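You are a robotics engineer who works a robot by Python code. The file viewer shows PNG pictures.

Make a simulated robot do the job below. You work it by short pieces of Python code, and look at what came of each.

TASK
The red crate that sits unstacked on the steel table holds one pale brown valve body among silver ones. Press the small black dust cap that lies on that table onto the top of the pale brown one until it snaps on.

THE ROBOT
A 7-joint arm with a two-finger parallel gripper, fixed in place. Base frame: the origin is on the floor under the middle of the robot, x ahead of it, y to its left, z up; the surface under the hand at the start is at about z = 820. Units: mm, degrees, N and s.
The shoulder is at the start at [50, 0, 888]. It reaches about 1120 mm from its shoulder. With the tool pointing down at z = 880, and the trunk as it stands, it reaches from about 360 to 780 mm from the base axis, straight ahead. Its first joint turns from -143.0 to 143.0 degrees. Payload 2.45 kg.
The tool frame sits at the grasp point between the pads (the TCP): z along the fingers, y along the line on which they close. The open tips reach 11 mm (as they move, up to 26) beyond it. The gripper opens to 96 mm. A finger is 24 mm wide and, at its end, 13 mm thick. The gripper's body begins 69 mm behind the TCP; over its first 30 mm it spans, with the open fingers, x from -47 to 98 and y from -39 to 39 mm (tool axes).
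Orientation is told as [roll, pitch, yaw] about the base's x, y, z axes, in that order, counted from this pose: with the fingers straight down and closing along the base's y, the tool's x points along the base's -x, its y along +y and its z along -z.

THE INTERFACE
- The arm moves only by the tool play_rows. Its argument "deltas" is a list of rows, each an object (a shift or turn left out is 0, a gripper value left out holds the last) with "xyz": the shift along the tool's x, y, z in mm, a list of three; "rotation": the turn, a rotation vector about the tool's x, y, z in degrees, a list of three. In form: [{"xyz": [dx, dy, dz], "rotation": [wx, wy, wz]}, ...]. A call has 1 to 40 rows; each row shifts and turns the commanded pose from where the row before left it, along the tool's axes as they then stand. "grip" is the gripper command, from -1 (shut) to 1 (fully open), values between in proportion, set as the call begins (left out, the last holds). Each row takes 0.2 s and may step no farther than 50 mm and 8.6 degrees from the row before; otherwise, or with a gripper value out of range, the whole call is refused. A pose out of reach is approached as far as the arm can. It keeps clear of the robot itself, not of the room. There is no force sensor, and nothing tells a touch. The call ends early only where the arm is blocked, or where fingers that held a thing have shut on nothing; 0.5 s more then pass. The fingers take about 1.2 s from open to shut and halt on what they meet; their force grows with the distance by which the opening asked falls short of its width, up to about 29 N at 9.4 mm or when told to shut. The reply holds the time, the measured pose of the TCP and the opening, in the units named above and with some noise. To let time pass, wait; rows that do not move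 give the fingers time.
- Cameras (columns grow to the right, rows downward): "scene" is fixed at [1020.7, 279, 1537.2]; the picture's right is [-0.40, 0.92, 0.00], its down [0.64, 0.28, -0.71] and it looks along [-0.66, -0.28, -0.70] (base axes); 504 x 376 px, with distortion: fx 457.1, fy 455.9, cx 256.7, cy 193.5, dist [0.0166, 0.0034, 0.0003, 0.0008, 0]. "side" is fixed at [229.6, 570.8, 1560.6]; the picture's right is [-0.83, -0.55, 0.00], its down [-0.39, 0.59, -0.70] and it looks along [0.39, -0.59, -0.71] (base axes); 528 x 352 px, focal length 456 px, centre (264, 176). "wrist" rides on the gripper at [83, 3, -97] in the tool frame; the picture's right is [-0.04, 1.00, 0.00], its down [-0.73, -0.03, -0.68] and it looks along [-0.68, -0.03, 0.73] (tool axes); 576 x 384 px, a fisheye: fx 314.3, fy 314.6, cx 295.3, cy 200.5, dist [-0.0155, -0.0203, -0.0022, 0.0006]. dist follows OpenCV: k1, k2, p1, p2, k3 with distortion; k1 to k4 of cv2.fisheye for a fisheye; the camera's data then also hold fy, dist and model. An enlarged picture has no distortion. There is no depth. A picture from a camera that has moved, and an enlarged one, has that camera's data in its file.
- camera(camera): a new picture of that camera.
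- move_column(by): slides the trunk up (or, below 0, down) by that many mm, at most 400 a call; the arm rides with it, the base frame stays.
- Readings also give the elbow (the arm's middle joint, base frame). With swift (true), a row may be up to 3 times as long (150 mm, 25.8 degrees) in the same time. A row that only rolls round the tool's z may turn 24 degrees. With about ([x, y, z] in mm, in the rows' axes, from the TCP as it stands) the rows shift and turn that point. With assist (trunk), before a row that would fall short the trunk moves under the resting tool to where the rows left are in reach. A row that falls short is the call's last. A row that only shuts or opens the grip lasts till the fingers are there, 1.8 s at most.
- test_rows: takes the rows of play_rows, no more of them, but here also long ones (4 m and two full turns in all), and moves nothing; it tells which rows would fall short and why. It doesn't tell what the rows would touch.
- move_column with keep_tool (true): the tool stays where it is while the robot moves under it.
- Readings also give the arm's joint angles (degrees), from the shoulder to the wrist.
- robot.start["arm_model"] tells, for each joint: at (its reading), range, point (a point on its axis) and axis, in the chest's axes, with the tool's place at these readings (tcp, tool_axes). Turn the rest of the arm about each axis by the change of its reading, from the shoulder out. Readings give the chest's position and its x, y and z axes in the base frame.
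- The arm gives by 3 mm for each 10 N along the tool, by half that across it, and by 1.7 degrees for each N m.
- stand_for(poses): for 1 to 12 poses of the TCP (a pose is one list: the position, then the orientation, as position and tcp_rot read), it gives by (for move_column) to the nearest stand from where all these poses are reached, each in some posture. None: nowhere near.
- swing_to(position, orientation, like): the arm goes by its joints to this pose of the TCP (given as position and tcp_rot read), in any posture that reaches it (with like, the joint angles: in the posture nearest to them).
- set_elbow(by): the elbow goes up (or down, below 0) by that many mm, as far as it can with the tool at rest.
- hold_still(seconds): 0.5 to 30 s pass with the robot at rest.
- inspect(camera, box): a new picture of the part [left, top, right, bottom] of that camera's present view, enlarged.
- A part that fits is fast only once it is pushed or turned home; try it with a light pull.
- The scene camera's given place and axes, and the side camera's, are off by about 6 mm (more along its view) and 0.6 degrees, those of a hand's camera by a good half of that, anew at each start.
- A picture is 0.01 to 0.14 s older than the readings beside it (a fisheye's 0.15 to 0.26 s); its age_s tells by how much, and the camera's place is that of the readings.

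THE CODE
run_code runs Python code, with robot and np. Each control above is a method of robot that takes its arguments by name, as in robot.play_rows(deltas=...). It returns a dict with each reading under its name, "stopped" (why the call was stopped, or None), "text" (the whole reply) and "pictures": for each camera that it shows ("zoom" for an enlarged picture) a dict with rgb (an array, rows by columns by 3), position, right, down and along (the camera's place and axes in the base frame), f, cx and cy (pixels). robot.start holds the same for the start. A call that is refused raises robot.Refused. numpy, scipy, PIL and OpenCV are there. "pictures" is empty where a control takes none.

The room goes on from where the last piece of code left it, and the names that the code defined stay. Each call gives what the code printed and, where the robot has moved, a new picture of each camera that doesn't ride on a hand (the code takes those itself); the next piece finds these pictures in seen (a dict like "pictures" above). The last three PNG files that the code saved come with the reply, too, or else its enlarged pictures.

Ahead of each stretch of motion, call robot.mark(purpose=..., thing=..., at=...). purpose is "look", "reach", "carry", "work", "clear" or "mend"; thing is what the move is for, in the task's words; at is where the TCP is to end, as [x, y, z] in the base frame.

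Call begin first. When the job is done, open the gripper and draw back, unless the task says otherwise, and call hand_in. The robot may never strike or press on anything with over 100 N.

Request:
begin()

```text
The code runs in /workdir/runs/start0.
time_s: 0.0
position: [580.7, -281.3, 1080.5]
tcp_rot: [0.1, 0.0, 0.0]
width: 96.1
joint angles: [26.1, 13.8, 1.2, 10.0, -1.8, 32.9, -27.9]
elbow: [376.3, -172.5, 1361.4]
trunk travel left (down, up): [-548.0, 92.0]
chest position: [0.3, -0.1, 973.5]
chest axes: [[1.0, -0.0002, 0.0], [0.0002, 1.0, 0.0], [0.0, 0.0, 1.0]]
at 0 s; pictures: scene, side
```

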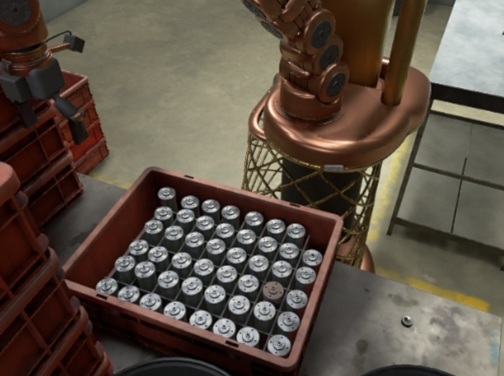

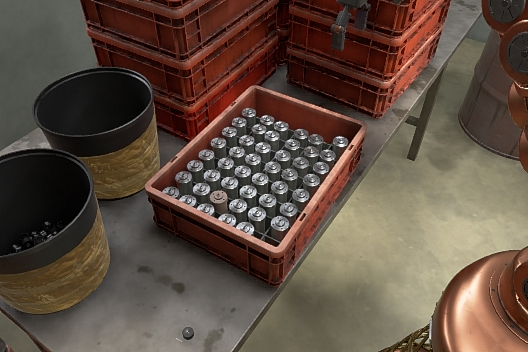

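```python
from PIL import Image
import cv2
print(robot.start.keys())
print(robot.start['text'])
print(robot.start['arm_model'])
for k,v in robot.start['pictures'].items():
    print(k,{a:b for a,b in v.items() if a!='rgb'})
def save(p,n): Image.fromarray(p['rgb']).save(n)
Z={}
def zoom(cam,box,name):
    r=robot.inspect(camera=cam,box=box); p=r['pictures']['zoom']; Z[name]=p; save(p,name+'.png'); print(name,p['rgb'].shape,{a:b for a,b in p.items() if a!='rgb'}); return p
zoom('scene',[387,303,427,339],'cap_sc')
zoom('side',[168,316,208,350],'cap_si')
zoom('scene',[243,265,303,315],'v_sc')
```

```text
dict_keys(['stopped', 'text', 'time_s', 'position', 'tcp_rot', 'width', 'joint angles', 'elbow', 'trunk travel left (down, up)', 'chest position', 'chest axes', 'pictures', 'arm_model'])
time_s: 0.0
position: [580.7, -281.3, 1080.5]
tcp_rot: [0.1, 0.0, 0.0]
width: 96.1
joint angles: [26.1, 13.8, 1.2, 10.0, -1.8, 32.9, -27.9]
elbow: [376.3, -172.5, 1361.4]
trunk travel left (down, up): [-548.0, 92.0]
chest position: [0.3, -0.1, 973.5]
chest axes: [[1.0, -0.0002, 0.0], [0.0002, 1.0, 0.0], [0.0, 0.0, 1.0]]
{'at': [26.06, 13.77, 1.2, 10.01, -1.83, 32.87, -27.91], 'range': [[-141.0, 141.0], [-24.0, 37.0], [-36.0, 36.0], [-17.0, 37.0], [-164.0, 164.0], [-39.0, 39.0], [-172.0, 172.0]], 'point': [[50.0, 0.0, -84.9], [93.8, -21.4, 129.6], [175.9, -63.2, 234.2], [375.4, -173.1, 385.7], [436.3, -205.3, 396.1], [579.8, -281.4, 318.2], [579.8, -281.4, 258.2]], 'axis': [[0.0, 0.0, -1.0], [1.3178, 2.6951, 0.0], [1.3494, -0.6598, -1.3205], [1.8551, 3.5416, 0.1261], [0.8737, -0.463, 0.1496], [1.4047, 2.6508, -0.0002], [-0.0002, 0.0, -1.0]], 'slides': [False, False, False, False, False, False, False], 'tcp': [579.8, -281.4, 106.6], 'tool_axes': [[-1.0, 0.0002, 0.0002], [0.0002, 1.0, 0.0], [-0.0002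, 0.0, -1.0]]}
scene {'position': array([1020.7,  279. , 1537.2]), 'right': array([-0.398 ,  0.9174,  0.    ]), 'down': array([ 0.6422,  0.2786, -0.7141]), 'along': array([-0.6551, -0.2842, -0.7001]), 'f': 457.1, 'cx': 256.7, 'cy': 193.5, 'fy': 455.9, 'dist': array([0.0166, 0.0034, 0.0003, 0.0008, 0.    ]), 'model': 'radial', 'age_s': 0.123}
wrist {'position': array([ 496.7, -278.5, 1176.5]), 'right': array([ 0.0414,  0.9992, -0.0015]), 'down': array([ 0.7341, -0.0294,  0.6784]), 'along': array([ 0.6778, -0.0291, -0.7347]), 'f': 314.3, 'cx': 295.3, 'cy': 200.5, 'fy': 314.6, 'dist': array([-0.0155, -0.0203, -0.0022,  0.0006]), 'model': 'fisheye', 'age_s': 0.236}
side {'position': array([ 229.6,  570.8, 1560.6]), 'right': array([-0.8324, -0.5542,  0.    ]), 'down': array([-0.3938,  0.5916, -0.7035]), 'along': array([ 0.3899, -0.5856, -0.7107]), 'f': 455.6, 'cx': 264.0, 'cy': 176.0, 'age_s': 0.086}
cap_sc (376, 504, 3) {'position': array([1020.7,  279. , 1537.2]), 'right': array([-0.398 ,  0.9174,  0.    ]), 'down': array([ 0.6422,  0.2786, -0.7141]), 'along': array([-0.6551, -0.2842, -0.7001]), 'f': 4774.0, 'cx': -1310.9, 'cy': -1141.4, 'age_s': 0.123}
cap_si (352, 528, 3) {'position': array([ 229.6,  570.8, 1560.6]), 'right': array([-0.8324, -0.5542,  0.    ]), 'down': array([-0.3938,  0.5916, -0.7035]), 'along': array([ 0.3899, -0.5856, -0.7107]), 'f': 4716.3, 'cx': 1050.8, 'cy': -1449.4, 'age_s': 0.086}
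v_sc (376, 504, 3) {'position': array([1020.7,  279. , 1537.2]), 'right': array([-0.398 ,  0.9174,  0.    ]), 'down': array([ 0.6422,  0.2786, -0.7141]), 'along': array([-0.6551, -0.2842, -0.7001]), 'f': 3439.1, 'cx': 129.6, 'cy': -538.7, 'age_s': 0.123}
at 0 s; pictures: cap_sc.png, cap_si.png, v_sc.png
```

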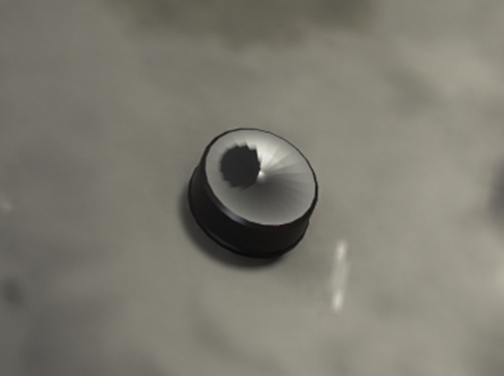

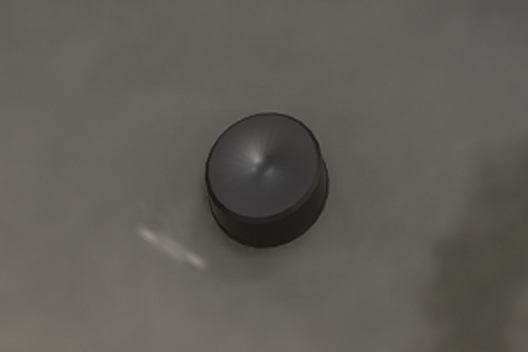

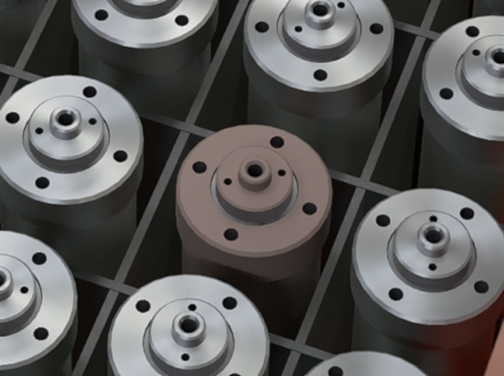

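```python
zoom('side',[199,180,239,212],'v_si')
zoom('scene',[258,277,288,303],'v_sc2')
save(robot.start['pictures']['wrist'],'w0.png')
```

```text
v_si (352, 528, 3) {'position': array([ 229.6,  570.8, 1560.6]), 'right': array([-0.8324, -0.5542,  0.    ]), 'down': array([-0.3938,  0.5916, -0.7035]), 'along': array([ 0.3899, -0.5856, -0.7107]), 'f': 5011.1, 'cx': 759.0, 'cy': -44.0, 'age_s': 0.086}
v_sc2 (376, 504, 3) {'position': array([1020.7,  279. , 1537.2]), 'right': array([-0.398 ,  0.9174,  0.    ]), 'down': array([ 0.6422,  0.2786, -0.7141]), 'along': array([-0.6551, -0.2842, -0.7001]), 'f': 6596.2, 'cx': 16.8, 'cy': -1206.5, 'age_s': 0.123}
at 0 s; pictures: v_si.png, v_sc2.png, w0.png
```

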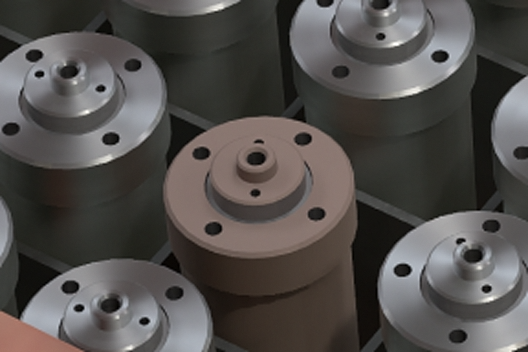

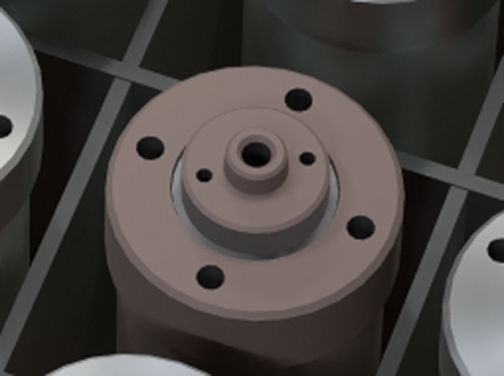

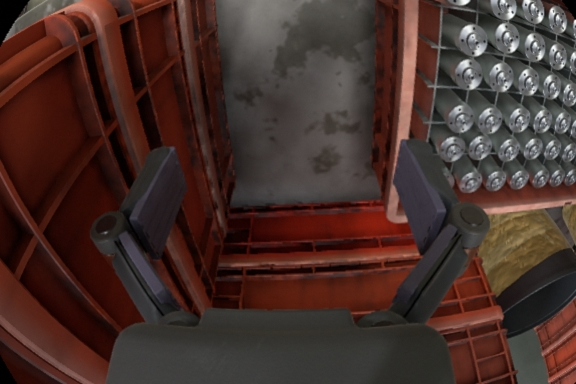

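```python
def ray(p,u,v):
    if p.get('model')=='fisheye':
        K=np.array([[p['f'],0,p['cx']],[0,p['fy'],p['cy']],[0,0,1]])
        x,y=cv2.fisheye.undistortPoints(np.array([[[u,v]]],float),K,np.array(p['dist'],float))[0,0]
    elif p.get('model')=='radial':
        K=np.array([[p['f'],0,p['cx']],[0,p['fy'],p['cy']],[0,0,1]])
        x,y=cv2.undistortPoints(np.array([[[u,v]]],float),K,np.array(p['dist'],float))[0,0]
    else:
        x=(u-p['cx'])/p['f']; y=(v-p['cy'])/p.get('fy',p['f'])
    d=p['along']+x*p['right']+y*p['down']
    return np.array(p['position'],float),d/np.linalg.norm(d)
def tri(*rays):
    A=np.zeros((3,3));b=np.zeros(3)
    for o,d in rays:
        M=np.eye(3)-np.outer(d,d);A+=M;b+=M@o
    X=np.linalg.solve(A,b)
    return X,[float(np.linalg.norm(np.cross(X-o,d))) for o,d in rays]
def atz(r,z):
    o,d=r; return o+d*(z-o[2])/d[2]
def proj(p,X):
    X=np.atleast_2d(X)-p['position']
    c=np.stack([X@p['right'],X@p['down'],X@p['along']],1)
    if p.get('model')=='fisheye':
        K=np.array([[p['f'],0,p['cx']],[0,p['fy'],p['cy']],[0,0,1]])
        return cv2.fisheye.projectPoints(c[None],np.zeros(3),np.zeros(3),K,np.array(p['dist'],float))[0][0]
    if p.get('model')=='radial':
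        K=np.array([[p['f'],0,p['cx']],[0,p['fy'],p['cy']],[0,0,1]])
        return cv2.projectPoints(c,np.zeros(3),np.zeros(3),K,np.array(p['dist'],float))[0][:,0]
    return np.stack([p['cx']+p['f']*c[:,0]/c[:,2],p['cy']+p.get('fy',p['f'])*c[:,1]/c[:,2]],1)
cap,e=tri(ray(Z['cap_sc'],261,176),ray(Z['cap_si'],263,165));print('cap',cap,e)
val,e=tri(ray(Z['v_sc2'],256,153),ray(Z['v_si'],257,158));print('val',val,e)
for n,X,px in [('cap_sc',cap,[118,130]),('cap_si',cap,[118,123]),('v_sc2',val,[64,148,298]),('v_si',val,[41,96,192])]:
    p=Z[n];d=(X-p['position'])@p['along'];print(n,d,[a*d/p['f'] for a in px])
S=robot.start['pictures']
print('crate corners')
for a,b in [((151,167),(366,125)),((340,216),(278,256)),((60,275),(252,85))]:
    print(tri(ray(S['scene'],*a),ray(S['side'],*b)))
for a,b in [((150,148),(201,153)),((298,100),(316,214)),((360,227),(213,228)),((210,276),(201,153)),((150,148),(303,139))]:
    print(tri(ray(Z['v_sc2'],*a),ray(Z['v_si'],*b)))
print('scratch',tri(ray(Z['cap_sc'],343,243),ray(Z['cap_si'],204,266)),tri(ray(Z['cap_sc'],336,309),ray(Z['cap_si'],140,231)))
Image.fromarray(S['scene']['rgb']).resize((1260,940),Image.LANCZOS).save('a.png')
Image.fromarray(S['side']['rgb']).resize((1320,880),Image.LANCZOS).save('b.png')
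```

```text
cap [535.4994983  350.33789209 825.09905787] [4.236242147936338, 4.236242147936217]
val [626.95303027 134.81656685 918.93179691] [3.1222597658686855, 3.1222597658687463]
cap_sc 796.1224893102931 [np.float64(19.677933334439587), np.float64(21.67907909726395)]
cap_si 771.0933443488059 [np.float64(19.292456933010854), np.float64(20.109933921697756)]
v_sc2 731.770140553562 [np.float64(7.100040780362629), np.float64(16.41884430458858), np.float64(33.05956488356349)]
v_si 866.2734368856842 [np.float64(7.087707471875047), np.float64(16.5956077390245), np.float64(33.191215478049)]
crate corners
(array([ 473.15671163, -189.34644544,  938.72293536]), [2.198335665864109, 2.1983356658638504])
(array([450.98563827, 195.20407961, 934.41401139]), [1.109965578006551, 1.1099655780065882])
(array([ 756.78591341, -169.39748012,  947.55663735]), [0.5120745591424464, 0.5120745591424336])
(array([635.24145114, 130.9652582 , 919.10529368]), [4.287001071884043, 4.287001071884145])
(array([614.43893888, 135.07971395, 912.45803422]), [3.0846463850186394, 3.084646385018756])
(array([627.2923997 , 147.54640526, 912.4910074 ]), [3.1234427427430225, 3.1234427427430576])
(array([639.81769634, 134.77972885, 912.50711247]), [3.019558508827813, 3.019558508827772])
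(array([626.98273647, 122.26163316, 912.44915512]), [3.0522803615897236, 3.0522803615896357])
scratch (array([536.22022766, 366.09674216, 815.57663432]), [4.280003235611865, 4.280003235611853]) (array([548.89544369, 367.22288851, 815.49279072]), [4.13827951600198, 4.138279516001945])
at 0 s; pictures: a.png, b.png
```

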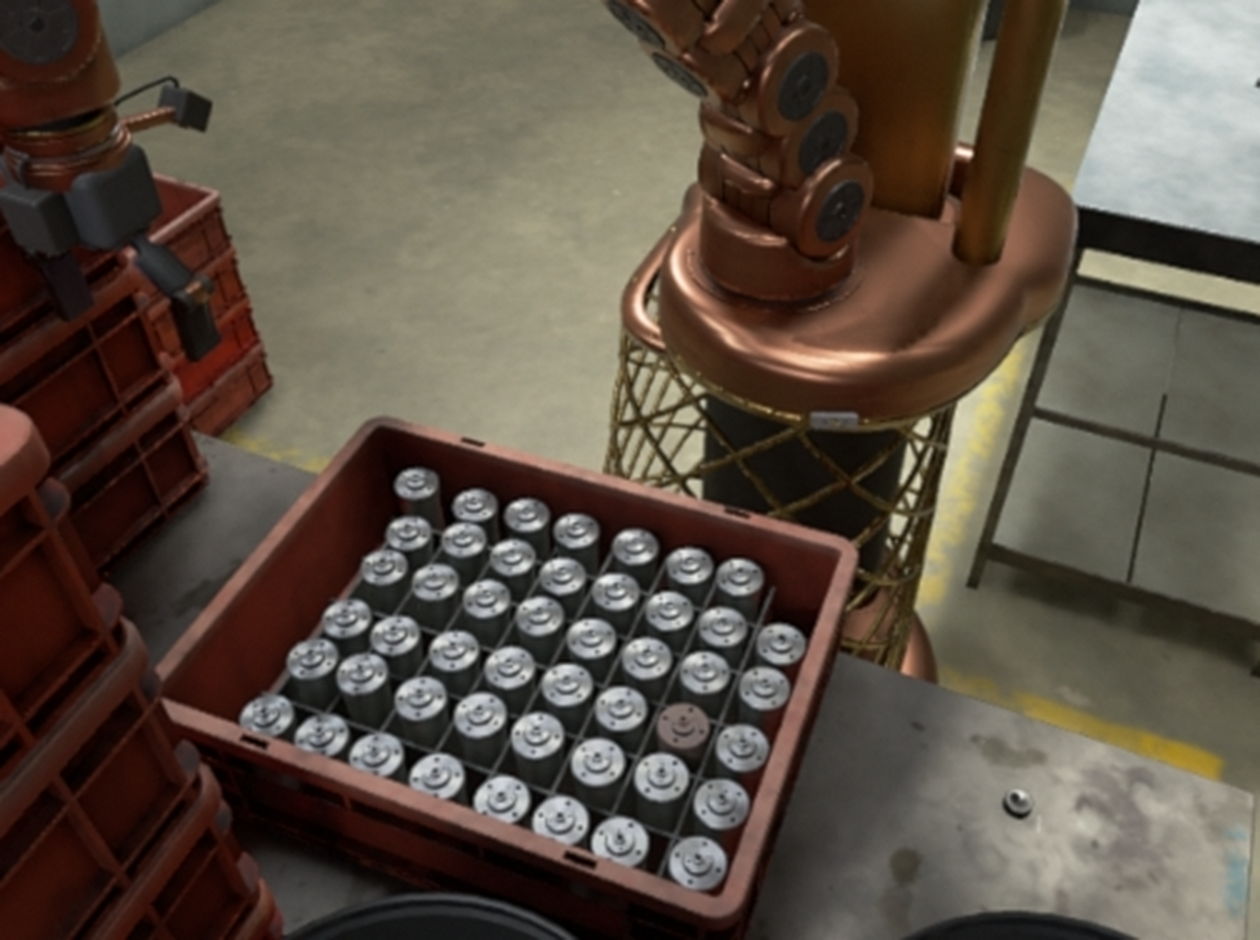

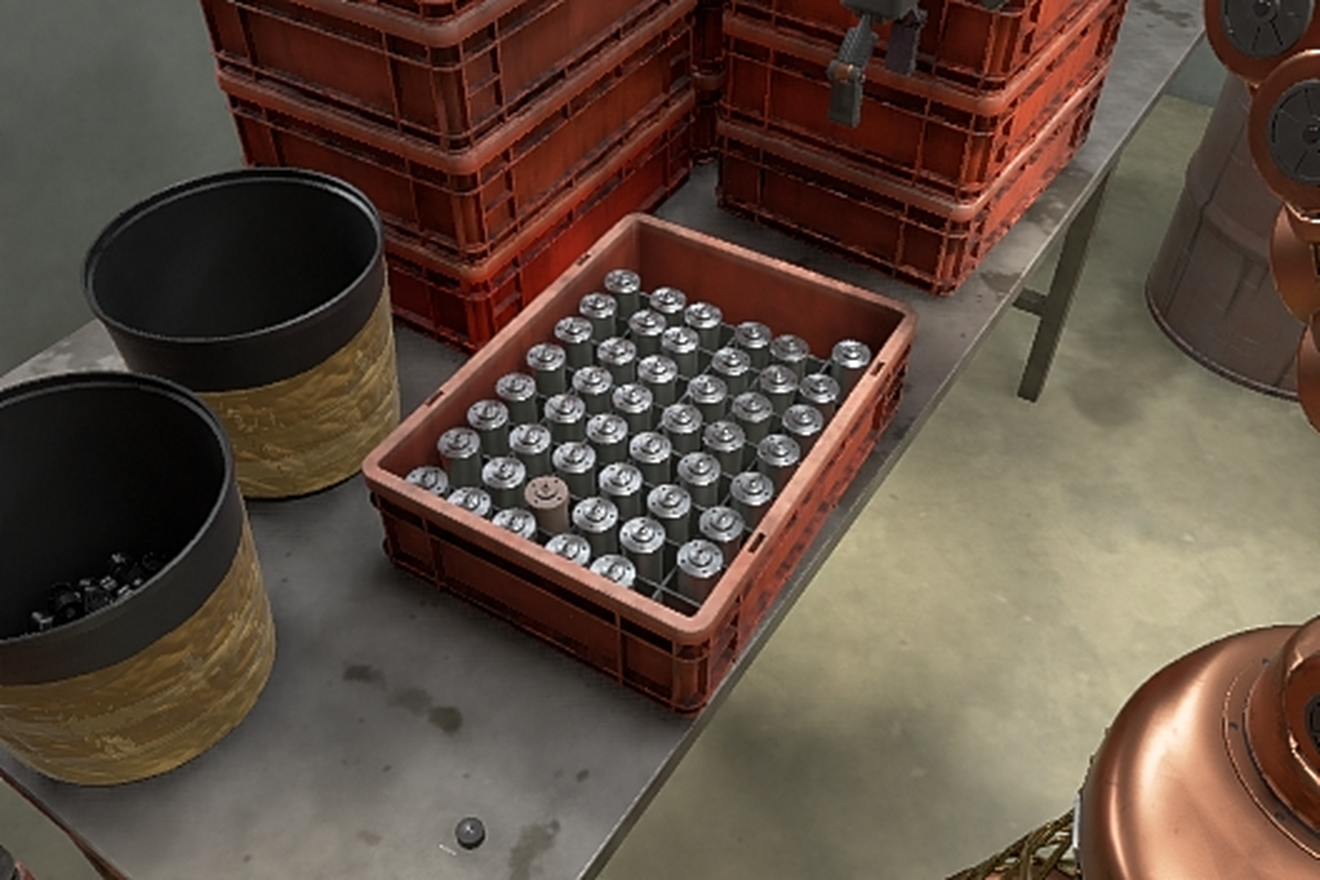

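```python
zoom('scene',[10,80,110,155],'g_sc')
zoom('side',[315,0,399,56],'g_si')
zoom('wrist',[90,110,500,330],'g_w')
for uv in [(110,258),(95,290),(45,313)]: print('bucket base',atz(ray(S['side'],*uv),817))
for uv in [(94,188),(80,230),(30,250)]: print('bucket rim',atz(ray(S['side'],*uv),1020))
```

```text
g_sc (376, 504, 3) {'position': array([1020.7,  279. , 1537.2]), 'right': array([-0.398 ,  0.9174,  0.    ]), 'down': array([ 0.6422,  0.2786, -0.7141]), 'along': array([-0.6551, -0.2842, -0.7001]), 'f': 2292.7, 'cx': 1235.7, 'cy': 569.5, 'age_s': 0.123}
g_si (352, 528, 3) {'position': array([ 229.6,  570.8, 1560.6]), 'right': array([-0.8324, -0.5542,  0.    ]), 'down': array([-0.3938,  0.5916, -0.7035]), 'along': array([ 0.3899, -0.5856, -0.7107]), 'f': 2863.5, 'cx': -320.6, 'cy': 1106.3, 'age_s': 0.086}
g_w (576, 576, 3) {'position': array([ 496.7, -278.5, 1176.5]), 'right': array([ 0.0414,  0.9992, -0.0015]), 'down': array([ 0.7341, -0.0294,  0.6784]), 'along': array([ 0.6778, -0.0291, -0.7347]), 'f': 340.7, 'cx': 288.4, 'cy': 257.5, 'age_s': 0.236}
bucket base [762.78830099 311.66531992 817.        ]
bucket base [732.8643477  376.25150735 817.        ]
bucket base [771.1115132  456.86342172 817.        ]
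bucket rim [ 741.21052813  301.52884827 1020.        ]
bucket rim [ 692.12618     372.24221309 1020.        ]
bucket rim [ 723.34645581  436.54941324 1020.        ]
at 0 s; pictures: g_sc.png, g_si.png, g_w.png
```

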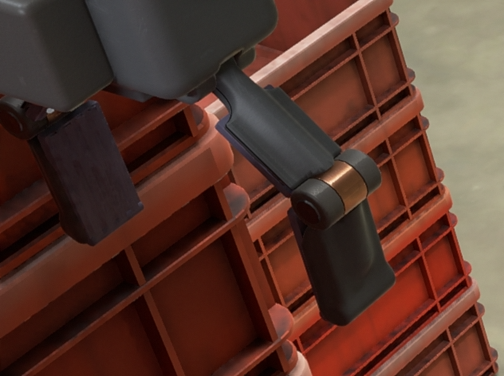

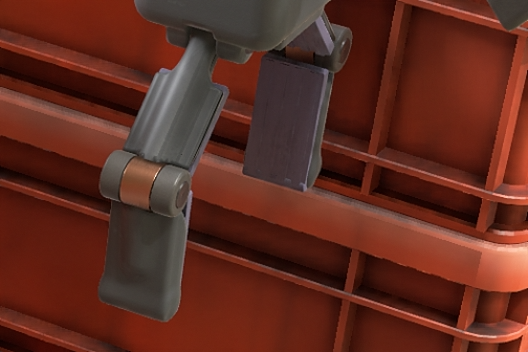

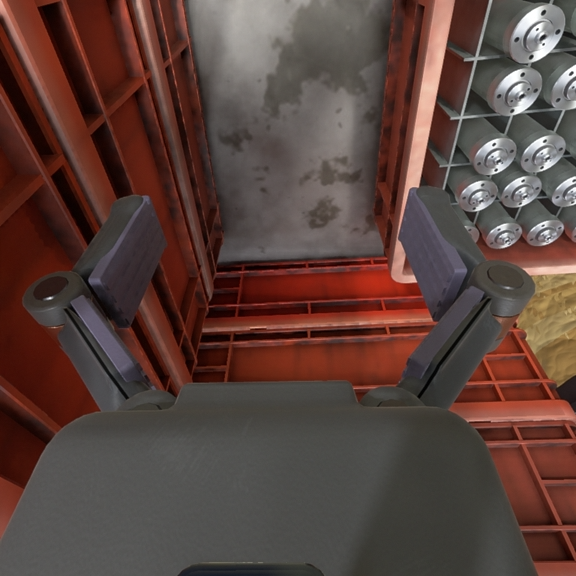

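```python
from scipy.spatial.transform import Rotation as Rot, Slerp
R0=np.diag([-1.,1,-1])
def Rof(rpy): return Rot.from_euler('xyz',rpy,degrees=True).as_matrix()@R0
cmdP=np.array(robot.start['position'],float); cmdR=Rof([0,0,0])
def rows_for(poses):
    P,R=cmdP.copy(),cmdR.copy(); rows=[]
    for p,r in poses:
        rows.append({'xyz':(R.T@(p-P)).tolist(),'rotation':Rot.from_matrix(R.T@r).as_rotvec(degrees=True).tolist()})
        P,R=p,r
    return rows
def show(r): print({k:r[k] for k in ('stopped','time_s','position','tcp_rot','width','joint angles','chest position')})
def play(poses,**kw):
    global cmdP,cmdR,last
    rows=rows_for(poses)
    last=robot.play_rows(deltas=rows,**kw)
    cmdP,cmdR=poses[-1][0].copy(),poses[-1][1].copy()
    show(last);print('cmd',cmdP);return last
from math import comb
def bez(ctrl,n,R1=None):
    ctrl=np.array([cmdP]+list(ctrl),float);k=len(ctrl)-1
    t=np.linspace(0,1,500)
    C=sum(comb(k,i)*((1-t)**(k-i)*t**i)[:,None]*ctrl[i] for i in range(k+1))
    s=np.r_[0,np.cumsum(np.linalg.norm(np.diff(C,axis=0),axis=1))];s/=s[-1]
    u=(1-np.cos(np.pi*np.arange(1,n+1)/n))/2
    sl=Slerp([0,1],Rot.from_matrix([cmdR,cmdR if R1 is None else R1]))
    return [(np.array([np.interp(a,s,C[:,j]) for j in range(3)]),sl(min(a,1)).as_matrix()) for a in u]
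YAW=-14
poses=bez([[560,150,1080],[535.5,350.3,1090],[535.5,350.3,880]],24,Rof([0,0,YAW]))
print(np.round([p for p,_ in poses]))
rows=rows_for(poses);print(max(np.linalg.norm(r['xyz']) for r in rows))
print(robot.test_rows(deltas=rows)['text'])
print(robot.stand_for(poses=[[535,350,840,0,0,YAW],[627,135,930,0,0,YAW],[600,200,1010,0,0,YAW]])['text'])
print('pad',tri(ray(Z['g_sc'],143,207),ray(Z['g_si'],306,191)),tri(ray(Z['g_sc'],92,245),ray(Z['g_si'],244,174)))
```

```text
[[ 581. -278. 1080.]
 [ 580. -269. 1080.]
 [ 579. -253. 1080.]
 [ 578. -232. 1080.]
 [ 577. -205. 1080.]
 [ 575. -173. 1080.]
 [ 573. -136. 1080.]
 [ 571.  -96. 1080.]
 [ 568.  -53. 1080.]
 [ 565.   -7. 1079.]
 [ 562.   40. 1077.]
 [ 559.   89. 1074.]
 [ 555.  137. 1069.]
 [ 551.  183. 1062.]
 [ 548.  228. 1050.]
 [ 544.  268. 1034.]
 [ 541.  301. 1011.]
 [ 538.  325.  984.]
 [ 537.  339.  955.]
 [ 536.  346.  929.]
 [ 536.  349.  908.]
 [ 536.  350.  893.]
 [ 536.  350.  883.]
 [ 536.  350.  880.]]
48.37555476285634
every row is in reach
by: 0.0
pad (array([ 566.96976132, -333.98227763, 1068.56449806]), [1.2759452698007774, 1.2759452698006495]) (array([ 591.0598465 , -334.42918746, 1068.14994476]), [1.0422262563834275, 1.0422262563833002])
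at 0 s; pictures: scene, side
```

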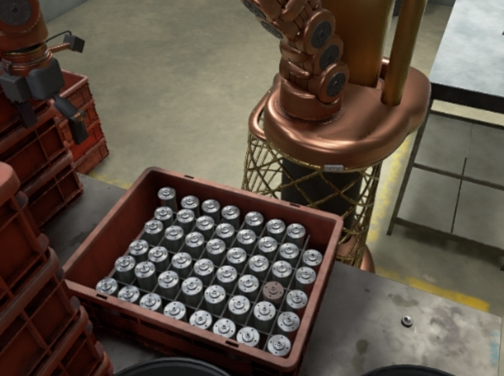

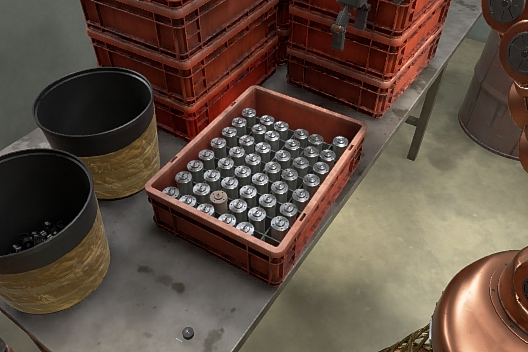

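```python
poses=bez([[560,150,1080],[536,353,1090],[536,353,875]],25,Rof([0,0,YAW]))
robot.mark(purpose='reach',thing='small black dust cap',at=[536,353,875])
play(poses,grip=-0.3)
w=robot.camera(camera='wrist')['pictures']['wrist'];save(w,'w1.png');print({a:b for a,b in w.items() if a!='rgb'})
def zat(cam,X,half,name):
    p=S[cam] if cam!='wrist' else robot.camera(camera='wrist')['pictures']['wrist']
    u,v=proj(p,X)[0];H,W=p['rgb'].shape[:2]
    hv=half if cam=='wrist' else half*H/W
    return zoom(cam,[int(max(0,round(u-half))),int(max(0,round(v-hv))),int(min(W,round(u+half))),int(min(H,round(v+hv)))],name)
zat('scene',cap+[0,0,20],40,'h_sc');zat('side',cap+[0,0,20],42,'h_si');
```

```text
{'stopped': None, 'time_s': 5.4, 'position': [533.3, 351.5, 873.9], 'tcp_rot': [-0.1, 0.0, -13.8], 'width': 33.7, 'joint angles': [-11.3, 15.3, -20.3, 15.3, 29.2, 22.6, 44.8], 'chest position': [0.3, 0.1, 973.5]}
cmd [536. 353. 875.]
{'position': array([454.3, 375.5, 970.6]), 'right': array([2.757e-01, 9.613e-01, 8.000e-04]), 'down': array([ 0.7058, -0.2029,  0.6788]), 'along': array([ 0.6526, -0.1866, -0.7344]), 'f': 314.3, 'cx': 295.3, 'cy': 200.5, 'fy': 314.6, 'dist': array([-0.0155, -0.0203, -0.0022,  0.0006]), 'model': 'fisheye', 'age_s': 0.22}
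h_sc (376, 504, 3) {'position': array([1020.7,  279. , 1537.2]), 'right': array([-0.398 ,  0.9174,  0.    ]), 'down': array([ 0.6422,  0.2786, -0.7141]), 'along': array([-0.6551, -0.2842, -0.7001]), 'f': 2864.3, 'cx': -692.0, 'cy': -553.4, 'age_s': 0.074}
h_si (352, 528, 3) {'position': array([ 229.6,  570.8, 1560.6]), 'right': array([-0.8324, -0.5542,  0.    ]), 'down': array([-0.3938,  0.5916, -0.7035]), 'along': array([ 0.3899, -0.5856, -0.7107]), 'f': 2863.5, 'cx': 766.9, 'cy': -754.3, 'age_s': 0.104}
at 5 s; pictures: scene, side, w1.png, h_sc.png, h_si.png
```

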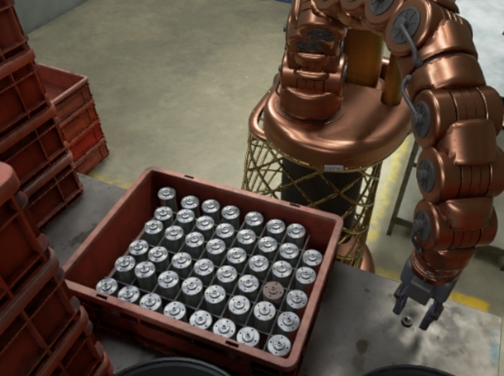

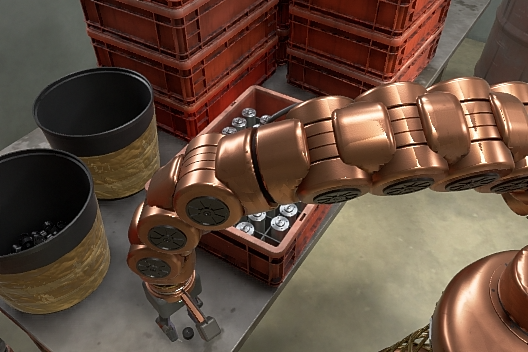

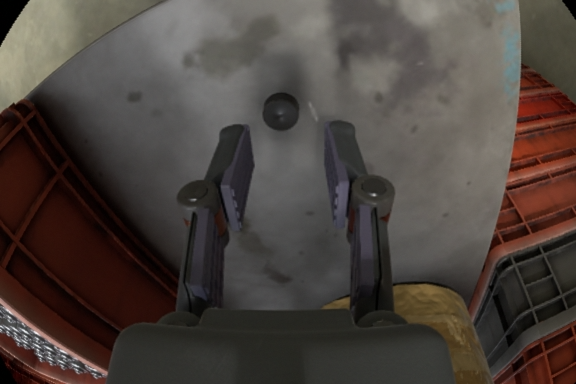

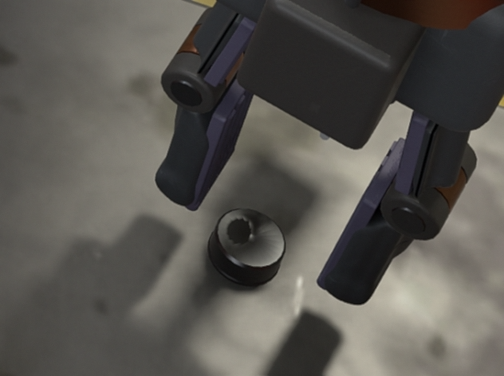

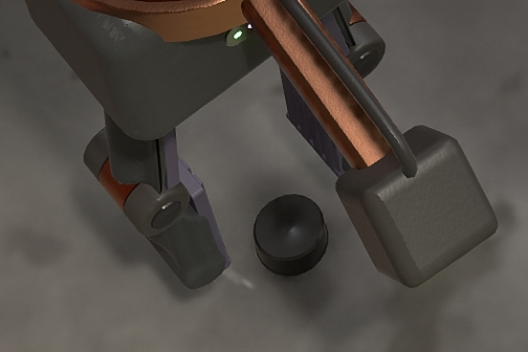

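```python
zoom('wrist',[210,80,370,240],'w1a')
zoom('wrist',[240,65,340,165],'w1b')
for i in range(4):
    r=robot.camera(camera='scene');print(r.get('position'),r.get('tcp_rot'),r.get('width'))
print(r['text'])
```

```text
w1a (576, 576, 3) {'position': array([454.3, 375.5, 970.6]), 'right': array([2.757e-01, 9.613e-01, 8.000e-04]), 'down': array([ 0.7058, -0.2029,  0.6788]), 'along': array([ 0.6526, -0.1866, -0.7344]), 'f': 1044.8, 'cx': 307.9, 'cy': 437.4, 'age_s': 0.22}
w1b (576, 576, 3) {'position': array([454.3, 375.5, 970.6]), 'right': array([2.757e-01, 9.613e-01, 8.000e-04]), 'down': array([ 0.7058, -0.2029,  0.6788]), 'along': array([ 0.6526, -0.1866, -0.7344]), 'f': 1629.9, 'cx': 318.0, 'cy': 760.8, 'age_s': 0.22}
None None None
None None None
None None None
None None None
taken
at 5 s; pictures: w1a.png, w1b.png
```

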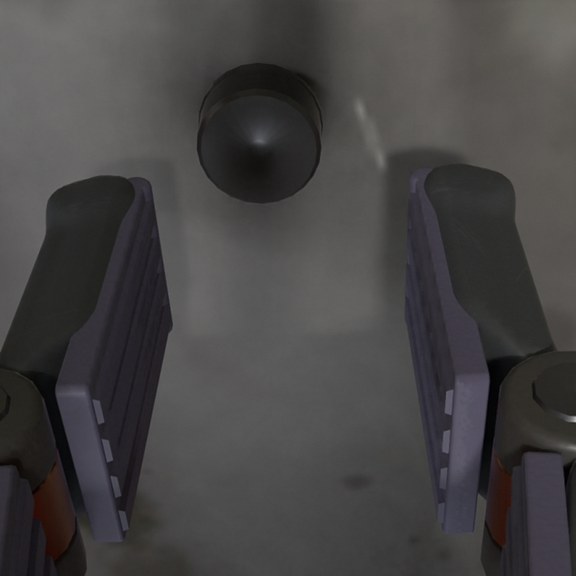

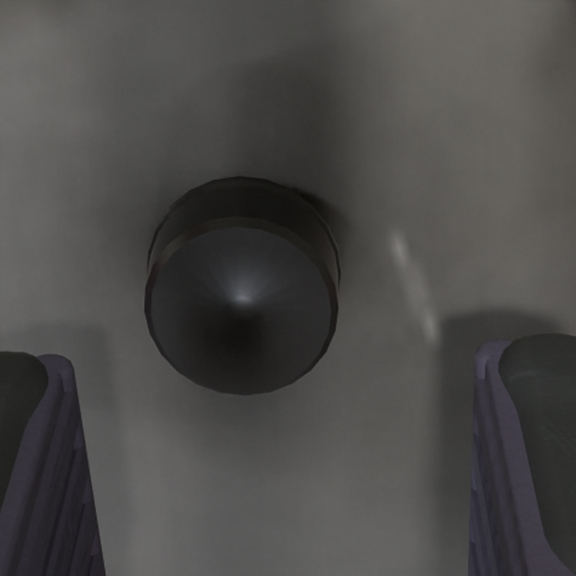

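```python
from scipy.optimize import least_squares
P1=np.array(last['position']);R1=Rof(last['tcp_rot'])
P0=np.array(robot.start['position']);R00=Rof(robot.start['tcp_rot'])
def adj(p,d,R=None):
    q=dict(p);t=d[:3];w=d[3:6]
    if R is not None: t=R@t;w=R@w
    M=Rot.from_rotvec(w,degrees=True).as_matrix()
    q['position']=p['position']+t
    for k in('right','down','along'):q[k]=M@p[k]
    return q
def unpack(x):
    return dict(sc=x[0:6],si=x[6:12],w=x[12:18],cap=x[18:21],val=x[21:24],s1=x[24:27],s2=x[27:30],tip=x[30],hw=x[31],hx=x[32],tip0=x[33],hw0=x[34])
def res(x,verbose=False):
    a=unpack(x);o=[]
    def ob(n,c,X,uv,s,R=None):
        e=(proj(adj(Z[n],a[c],R),X)[0]-uv);o.extend(e/s)
        if verbose:print(n,uv,np.round(e,1))
    T=lambda sx,sy:P1+R1@np.array([sx*a['hx'],sy*a['hw'],a['tip']])
    T0=lambda sx,sy:P0+R00@np.array([sx*a['hx'],sy*a['hw0'],a['tip0']])
    ob('cap_sc','sc',a['cap'],(261,176),2);ob('cap_si','si',a['cap'],(263,165),2);ob('w1b','w',a['cap'],(242,305),2,R1)
    ob('v_sc2','sc',a['val'],(256,153),2);ob('v_si','si',a['val'],(257,158),2)
    ob('cap_sc','sc',a['s1'],(343,243),4);ob('cap_si','si',a['s1'],(204,266),4);ob('w1b','w',a['s1'],(395,234),5,R1)
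    ob('cap_sc','sc',a['s2'],(336,309),4);ob('cap_si','si',a['s2'],(140,231),4);ob('w1b','w',a['s2'],(434,340),5,R1)
    ob('w1a','w',T(1,-1),(150,180),2,R1);ob('w1a','w',T(-1,-1),(173,328),2,R1);ob('w1a','w',T(1,1),(411,171),2,R1);ob('w1a','w',T(-1,1),(405,320),2,R1)
    ob('h_sc','sc',T(-1,-1),(196,210),2);ob('h_sc','sc',T(-1,1),(318,284),2)
    ob('h_si','si',T(1,1),(231,263),2);ob('h_si','si',T(-1,-1),(287,117),2)
    ob('g_sc','sc',T0(1,-1),(143,207),3);ob('g_sc','sc',T0(-1,-1),(92,245),3)
    ob('g_si','si',T0(1,-1),(306,191),3);ob('g_si','si',T0(-1,-1),(244,174),3)
    ob('g_w','w',T0(1,-1),(149,196),1.5,R00);ob('g_w','w',T0(-1,-1),(167,245),1.5,R00);ob('g_w','w',T0(1,1),(411,188),1.5,R00);ob('g_w','w',T0(-1,1),(399,236),1.5,R00)
    for c,s in(('sc',1),('si',1),('w',.55)):o.extend(a[c][:3]/(5*s));o.extend(a[c][3:]/(.5*s))
    o+= [(a['hw']-16.85)/.4,(a['hx']-12)/1,(a['tip0']-11)/.7,(a['hw0']-48)/.4,(a['s1'][2]-a['s2'][2])/.1]
    return np.array(o)
x0=np.r_[np.zeros(18),cap,val,536,366,816,549,367,816,24,16.85,12,11,48]
sol=least_squares(res,x0);res(sol.x,True);A=unpack(sol.x)
np.set_printoptions(precision=2,suppress=True)
print(A);print('cap in tool',R1.T@(A['cap']-P1))
print(np.sqrt(np.diag(np.linalg.inv(sol.jac.T@sol.jac)))[18:])
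```

```text
cap_sc (261, 176) [0.5 0.3]
cap_si (263, 165) [1.1 3.5]
w1b (242, 305) [-1.   2.1]
v_sc2 (256, 153) [0.4 0.4]
v_si (257, 158) [ 0.6 -0.6]
cap_sc (343, 243) [-1.2  0.3]
cap_si (204, 266) [-0.1 -0.9]
w1b (395, 234) [ 1.3 -1.4]
cap_sc (336, 309) [-0.5 -0.4]
cap_si (140, 231) [ 1.4 -1.3]
w1b (434, 340) [2.6 0. ]
w1a (150, 180) [-3.6 -1. ]
w1a (173, 328) [-3.7 -1.3]
w1a (411, 171) [-2.3 -0.7]
w1a (405, 320) [-1.5 -0.4]
h_sc (196, 210) [1.  1.1]
h_sc (318, 284) [-1.8 -2.3]
h_si (231, 263) [-0.4 -2.7]
h_si (287, 117) [-2.3 -1.5]
g_sc (143, 207) [-0.   0.4]
g_sc (92, 245) [ 0.2 -0.5]
g_si (306, 191) [-1.3  1. ]
g_si (244, 174) [-0.4 -0.6]
g_w (149, 196) [5.9 0.3]
g_w (167, 245) [ 5.  -0.7]
g_w (411, 188) [4.4 0.1]
g_w (399, 236) [4.1 1.9]
{'sc': array([-7.62,  0.34, -7.05,  0.09,  0.5 ,  0.69]), 'si': array([-0.26, -2.34,  1.62,  0.08,  0.4 ,  0.44]), 'w': array([-3.86,  1.4 , -2.18, -0.1 , -0.18, -0.25]), 'cap': array([527.78, 349.14, 829.66]), 'val': array([622.16, 136.1 , 922.3 ]), 's1': array([528.68, 364.49, 820.81]), 's2': array([541.05, 365.7 , 820.8 ]), 'tip': np.float64(22.757830168579), 'hw': np.float64(16.915859610606933), 'hx': np.float64(11.864953350247701), 'tip0': np.float64(11.034177770523693), 'hw0': np.float64(48.43011745434378)}
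cap in tool [ 4.8  -3.53 44.24]
[0.29 0.22 1.1  0.41 0.58 0.99 0.45 0.37 1.18 0.47 0.38 1.18 0.89 0.15
 0.15 0.67 0.33]
at 5 s; pictures: none, as the robot has not moved
```

```python
W0=S['wrist'];Wt={k:R0.T@W0[k] for k in('right','down','along')};Wt['position']=np.array([83.,3,-97])
def wtool(p,d):
    q=dict(p);q.update(Wt);return adj(q,d)
def res(x,verbose=False):
    a=unpack(x);o=[]
    p0=np.array([580.1,-281.4,1080.1])+x[35:38];r0=Rot.from_rotvec(x[38:41],degrees=True).as_matrix()@R0
    p1=np.array([534.2,352.4,874.])+x[41:44];r1=Rot.from_rotvec(x[44:47],degrees=True).as_matrix()@Rof([0,0,-13.8])
    def ob(n,c,X,uv,s):
        cam=wtool(Z[n],a['w']) if c=='w' else adj(Z[n],a[c])
        e=(proj(cam,X)[0]-uv);o.extend(e/s)
        if verbose:print(n,uv,np.round(e,1))
    t=lambda sx,sy:np.array([sx*a['hx'],sy*a['hw'],a['tip']]);t0=lambda sx,sy:np.array([sx*a['hx'],sy*a['hw0'],a['tip0']])
    T=lambda *s:p1+r1@t(*s);T0=lambda *s:p0+r0@t0(*s);I=lambda X:r1.T@(X-p1)
    ob('cap_sc','sc',a['cap'],(261,176),2);ob('cap_si','si',a['cap'],(263,166),2);ob('w1b','w',I(a['cap']),(242,305),2)
    ob('v_sc2','sc',a['val'],(256,153),2);ob('v_si','si',a['val'],(257,158),2)
    ob('cap_sc','sc',a['s1'],(343,243),4);ob('cap_si','si',a['s1'],(204,266),4);ob('w1b','w',I(a['s1']),(395,234),5)
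    ob('cap_sc','sc',a['s2'],(336,309),4);ob('cap_si','si',a['s2'],(140,231),4);ob('w1b','w',I(a['s2']),(434,340),5)
    ob('w1a','w',t(1,-1),(150,180),2);ob('w1a','w',t(-1,-1),(173,328),2);ob('w1a','w',t(1,1),(411,171),2);ob('w1a','w',t(-1,1),(405,320),2)
    ob('h_sc','sc',T(-1,-1),(196,210),2);ob('h_sc','sc',T(-1,1),(318,284),2)
    ob('h_si','si',T(1,1),(231,263),2);ob('h_si','si',T(-1,-1),(287,117),2)
    ob('g_sc','sc',T0(1,-1),(143,207),2);ob('g_sc','sc',T0(-1,-1),(92,245),2)
    ob('g_si','si',T0(1,-1),(306,191),2);ob('g_si','si',T0(-1,-1),(244,174),2)
    ob('g_w','w',t0(1,-1),(149,196),1);ob('g_w','w',t0(-1,-1),(167,245),1);ob('g_w','w',t0(1,1),(411,188),1);ob('g_w','w',t0(-1,1),(399,236),1)
    for c,s in(('sc',1),('si',1),('w',.55)):o.extend(a[c][:3]/(5*s));o.extend(a[c][3:]/(.5*s))
    o+= [(a['hw']-16.85)/.4,(a['hx']-12)/1,(a['tip0']-11)/.7,(a['hw0']-48)/.4,(a['s1'][2]-a['s2'][2])/.1]
    o.extend(x[35:47]/np.array([.6]*3+[.15]*3+[.6]*3+[.15]*3))
    if verbose:print('cap in tool',I(a['cap']),'table in tool',I(a['s1']),p1)
    return np.array(o)
sol=least_squares(res,np.r_[x0,np.zeros(12)]);res(sol.x,True);A=unpack(sol.x);print(A)
from PIL import ImageDraw
def circ(c,r,n=90,R=np.eye(3)):
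    t=np.linspace(0,2*np.pi,n);return c+(R@np.stack([r*np.cos(t),r*np.sin(t),0*t])).T
def overlay(cam,curves,sc=2):
    im=Image.fromarray(cam['rgb']);im=im.resize((im.width*sc,im.height*sc),Image.BICUBIC);im=im.point(lambda v:int(255*(v/255)**.65));d=ImageDraw.Draw(im)
    for C,col in curves:
        for u,v in proj(cam,C)*sc:d.ellipse([u-.8,v-.8,u+.8,v+.8],fill=col)
    return im
c=A['cap']
cv=[(circ(c-[0,0,.5],9.6),'red'),(circ(c-[0,0,9],10),'lime')]
overlay(adj(Z['cap_sc'],A['sc']),cv).save('a.png');overlay(adj(Z['cap_si'],A['si']),cv).save('b.png')
```

```text
cap_sc (261, 176) [-0.2 -0. ]
cap_si (263, 166) [1.8 2.9]
w1b (242, 305) [0. 2.]
v_sc2 (256, 153) [0.3 0.3]
v_si (257, 158) [ 0.5 -0.5]
cap_sc (343, 243) [-1.4  0.1]
cap_si (204, 266) [ 0.2 -0.7]
w1b (395, 234) [ 1.7 -1. ]
cap_sc (336, 309) [-0.8 -0.3]
cap_si (140, 231) [ 1.7 -1.3]
w1b (434, 340) [ 3.1 -0.1]
w1a (150, 180) [-0.6  0.2]
w1a (173, 328) [-0.4 -1.3]
w1a (411, 171) [-0.1 -0.4]
w1a (405, 320) [ 1.4 -1. ]
h_sc (196, 210) [1.3 1.4]
h_sc (318, 284) [-0.7 -2. ]
h_si (231, 263) [-1.3 -2.1]
h_si (287, 117) [-2.9 -1.2]
g_sc (143, 207) [-0.1  0.3]
g_sc (92, 245) [ 0.2 -0.3]
g_si (306, 191) [-0.7  0.9]
g_si (244, 174) [ 0.1 -0.8]
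g_w (149, 196) [-0.1  0.2]
g_w (167, 245) [-0.  -0.3]
g_w (411, 188) [-0.4 -1. ]
g_w (399, 236) [-0.2  1.4]
cap in tool [ 4.88 -3.88 47.21] table in tool [ 7.62 11.35 56.06] [534.4  352.48 874.02]
{'sc': array([-6.93,  0.93, -6.65, -0.02,  0.37,  0.53]), 'si': array([-0.49, -0.07,  2.07,  0.07,  0.38,  0.37]), 'w': array([-3.61,  3.13, -0.5 , -0.18, -0.2 , -0.11]), 'cap': array([528.77, 349.88, 826.81]), 'val': array([622.92, 136.33, 920.77]), 's1': array([529.75, 365.33, 817.96]), 's2': array([542.21, 366.5 , 817.96]), 'tip': np.float64(25.42196231675629), 'hw': np.float64(17.056851211243174), 'hx': np.float64(11.909047927864428), 'tip0': np.float64(10.943073940017383), 'hw0': np.float64(48.2621569159033)}
at 5 s; pictures: a.png, b.png
```

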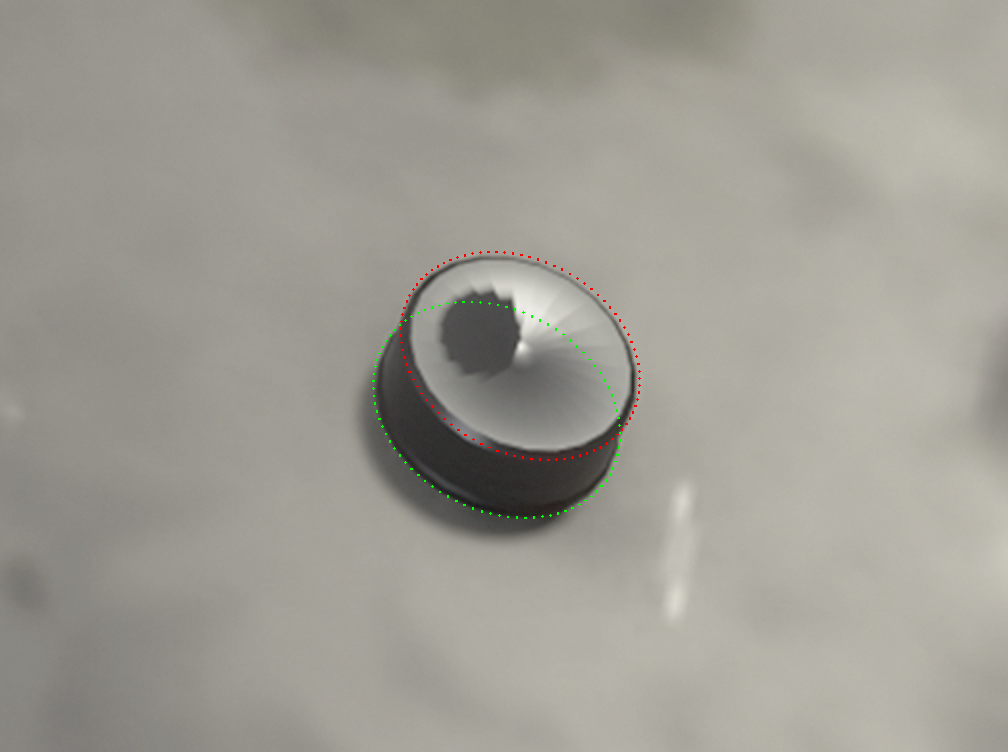

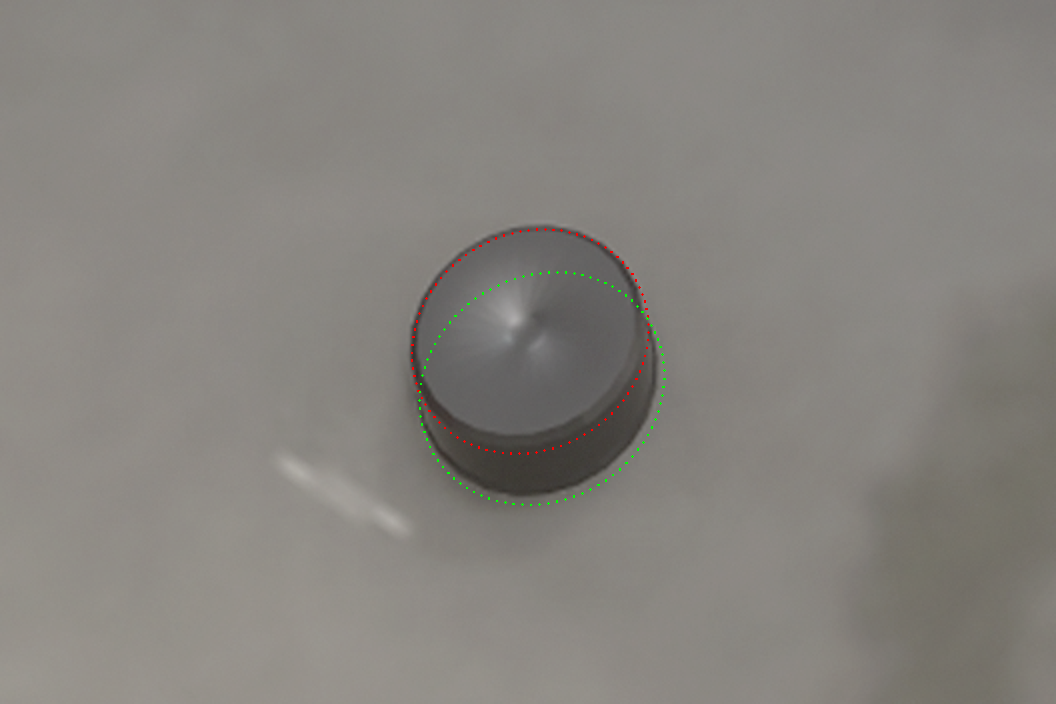

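```python
cmdP=np.array([534.4,352.5,874.0]);cmdR=Rof([0,0,-13.8])
tgt=cmdP+cmdR@np.array([4.9,-3.9,28.0])
robot.mark(purpose='reach',thing='small black dust cap',at=tgt.tolist())
play(bez([tgt+[0,0,18],tgt],5))
zoom('wrist',[210,80,370,240],'w2a')
zat('scene',cap+[0,0,10],40,'h2_sc');zat('side',cap+[0,0,10],42,'h2_si');
```

```text
{'stopped': None, 'time_s': 6.7, 'position': [529.5, 350.8, 845.3], 'tcp_rot': [0.0, -0.1, -13.8], 'width': 34.0, 'joint angles': [-12.1, 15.8, -20.6, 16.3, 30.1, 21.0, 43.9], 'chest position': [0.3, 0.2, 973.5]}
cmd [528.71 349.88 846.  ]
w2a (576, 576, 3) {'position': array([448.4, 372.9, 941.4]), 'right': array([0.28, 0.96, 0.  ]), 'down': array([ 0.7 , -0.2 ,  0.68]), 'along': array([ 0.65, -0.19, -0.73]), 'f': 1044.8, 'cx': 307.9, 'cy': 437.4, 'age_s': 0.234}
h2_sc (376, 504, 3) {'position': array([1020.7,  279. , 1537.2]), 'right': array([-0.4 ,  0.92,  0.  ]), 'down': array([ 0.64,  0.28, -0.71]), 'along': array([-0.66, -0.28, -0.7 ]), 'f': 2868.3, 'cx': -686.8, 'cy': -573.2, 'age_s': 0.121}
h2_si (352, 528, 3) {'position': array([ 229.6,  570.8, 1560.6]), 'right': array([-0.83, -0.55,  0.  ]), 'down': array([-0.39,  0.59, -0.7 ]), 'along': array([ 0.39, -0.59, -0.71]), 'f': 2863.5, 'cx': 760.6, 'cy': -754.3, 'age_s': 0.085}
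at 7 s; pictures: scene, side, w2a.png, h2_sc.png, h2_si.png
```

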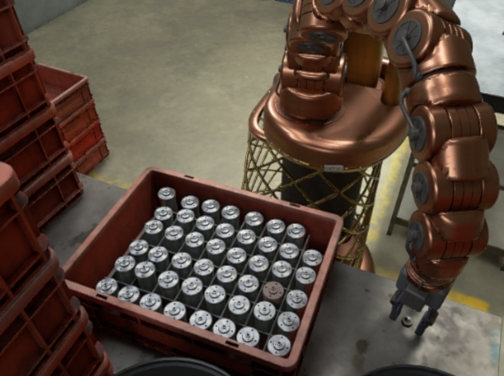

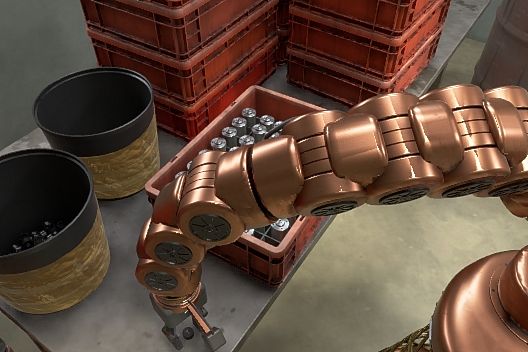

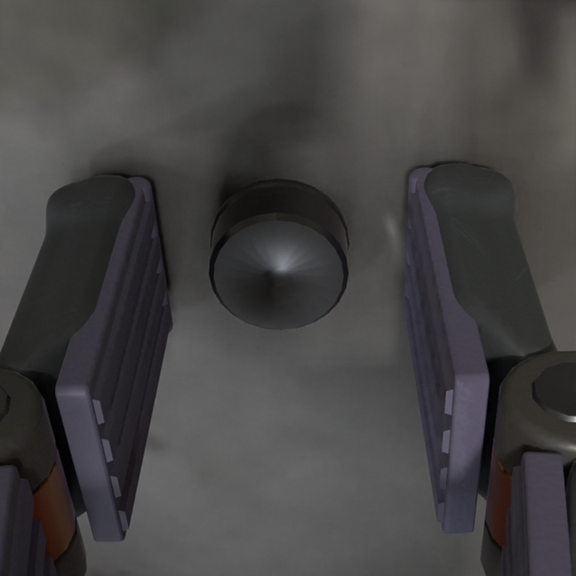

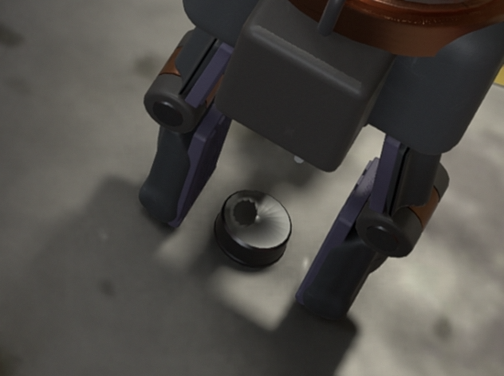

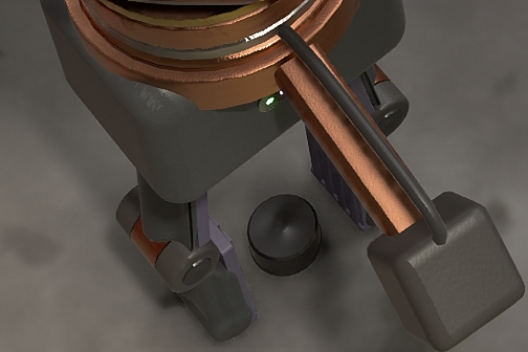

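```python
sc=adj(Z['h2_sc'],A['sc']);si=adj(Z['h2_si'],A['si']);wt=wtool(Z['w2a'],A['w'])
t=lambda sx,sy,hw=A['hw']:np.array([sx*A['hx'],sy*hw,A['tip']])
def f(p):
    return np.r_[proj(sc,p+cmdR@t(-1,-1))[0]-(177,228),proj(sc,p+cmdR@t(-1,1))[0]-(296,301),proj(si,p+cmdR@t(1,1))[0]-(256,316),proj(si,p+cmdR@t(-1,-1))[0]-(311,173),proj(si,p+cmdR@t(1,-1))[0]-(362,230),proj(wt,cmdR.T@(A['cap']-p))[0]-(279,272)]
s=least_squares(f,cmdP);print(s.x,s.fun,cmdR.T@(A['cap']-s.x),'tip over table',s.x[2]-A['tip']-A['s1'][2])
```

```text
[529.34 350.55 846.16] [ 1.39  0.99 -1.47 -2.74  0.31 -3.67 -2.81 -4.09 -2.01  0.2  -1.03  4.04] [ 0.39 -0.79 19.35] tip over table 2.7763538904041525
at 7 s; pictures: none, as the robot has not moved
```

```python
robot.mark(purpose='reach',thing='small black dust cap',at=cmdP.tolist())
play([(cmdP,cmdR)],grip=-1)
zoom('wrist',[210,80,370,240],'w3a')
zat('scene',cap+[0,0,10],40,'h3_sc');zat('side',cap+[0,0,10],42,'h3_si');
```

```text
{'stopped': None, 'time_s': 8.1, 'position': [530.8, 350.1, 846.7], 'tcp_rot': [-0.1, -0.1, -13.8], 'width': 19.9, 'joint angles': [-12.1, 15.8, -20.6, 16.3, 30.0, 21.0, 43.9], 'chest position': [0.3, 0.1, 973.5]}
cmd [528.71 349.88 846.  ]
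w3a (576, 576, 3) {'position': array([448.9, 372.4, 941.7]), 'right': array([0.28, 0.96, 0.  ]), 'down': array([ 0.7 , -0.2 ,  0.68]), 'along': array([ 0.65, -0.19, -0.73]), 'f': 1044.8, 'cx': 307.9, 'cy': 437.4, 'age_s': 0.239}
h3_sc (376, 504, 3) {'position': array([1020.7,  279. , 1537.2]), 'right': array([-0.4 ,  0.92,  0.  ]), 'down': array([ 0.64,  0.28, -0.71]), 'along': array([-0.66, -0.28, -0.7 ]), 'f': 2868.3, 'cx': -686.8, 'cy': -573.2, 'age_s': 0.126}
h3_si (352, 528, 3) {'position': array([ 229.6,  570.8, 1560.6]), 'right': array([-0.83, -0.55,  0.  ]), 'down': array([-0.39,  0.59, -0.7 ]), 'along': array([ 0.39, -0.59, -0.71]), 'f': 2863.5, 'cx': 760.6, 'cy': -754.3, 'age_s': 0.089}
at 8 s; pictures: scene, side, w3a.png, h3_sc.png, h3_si.png
```

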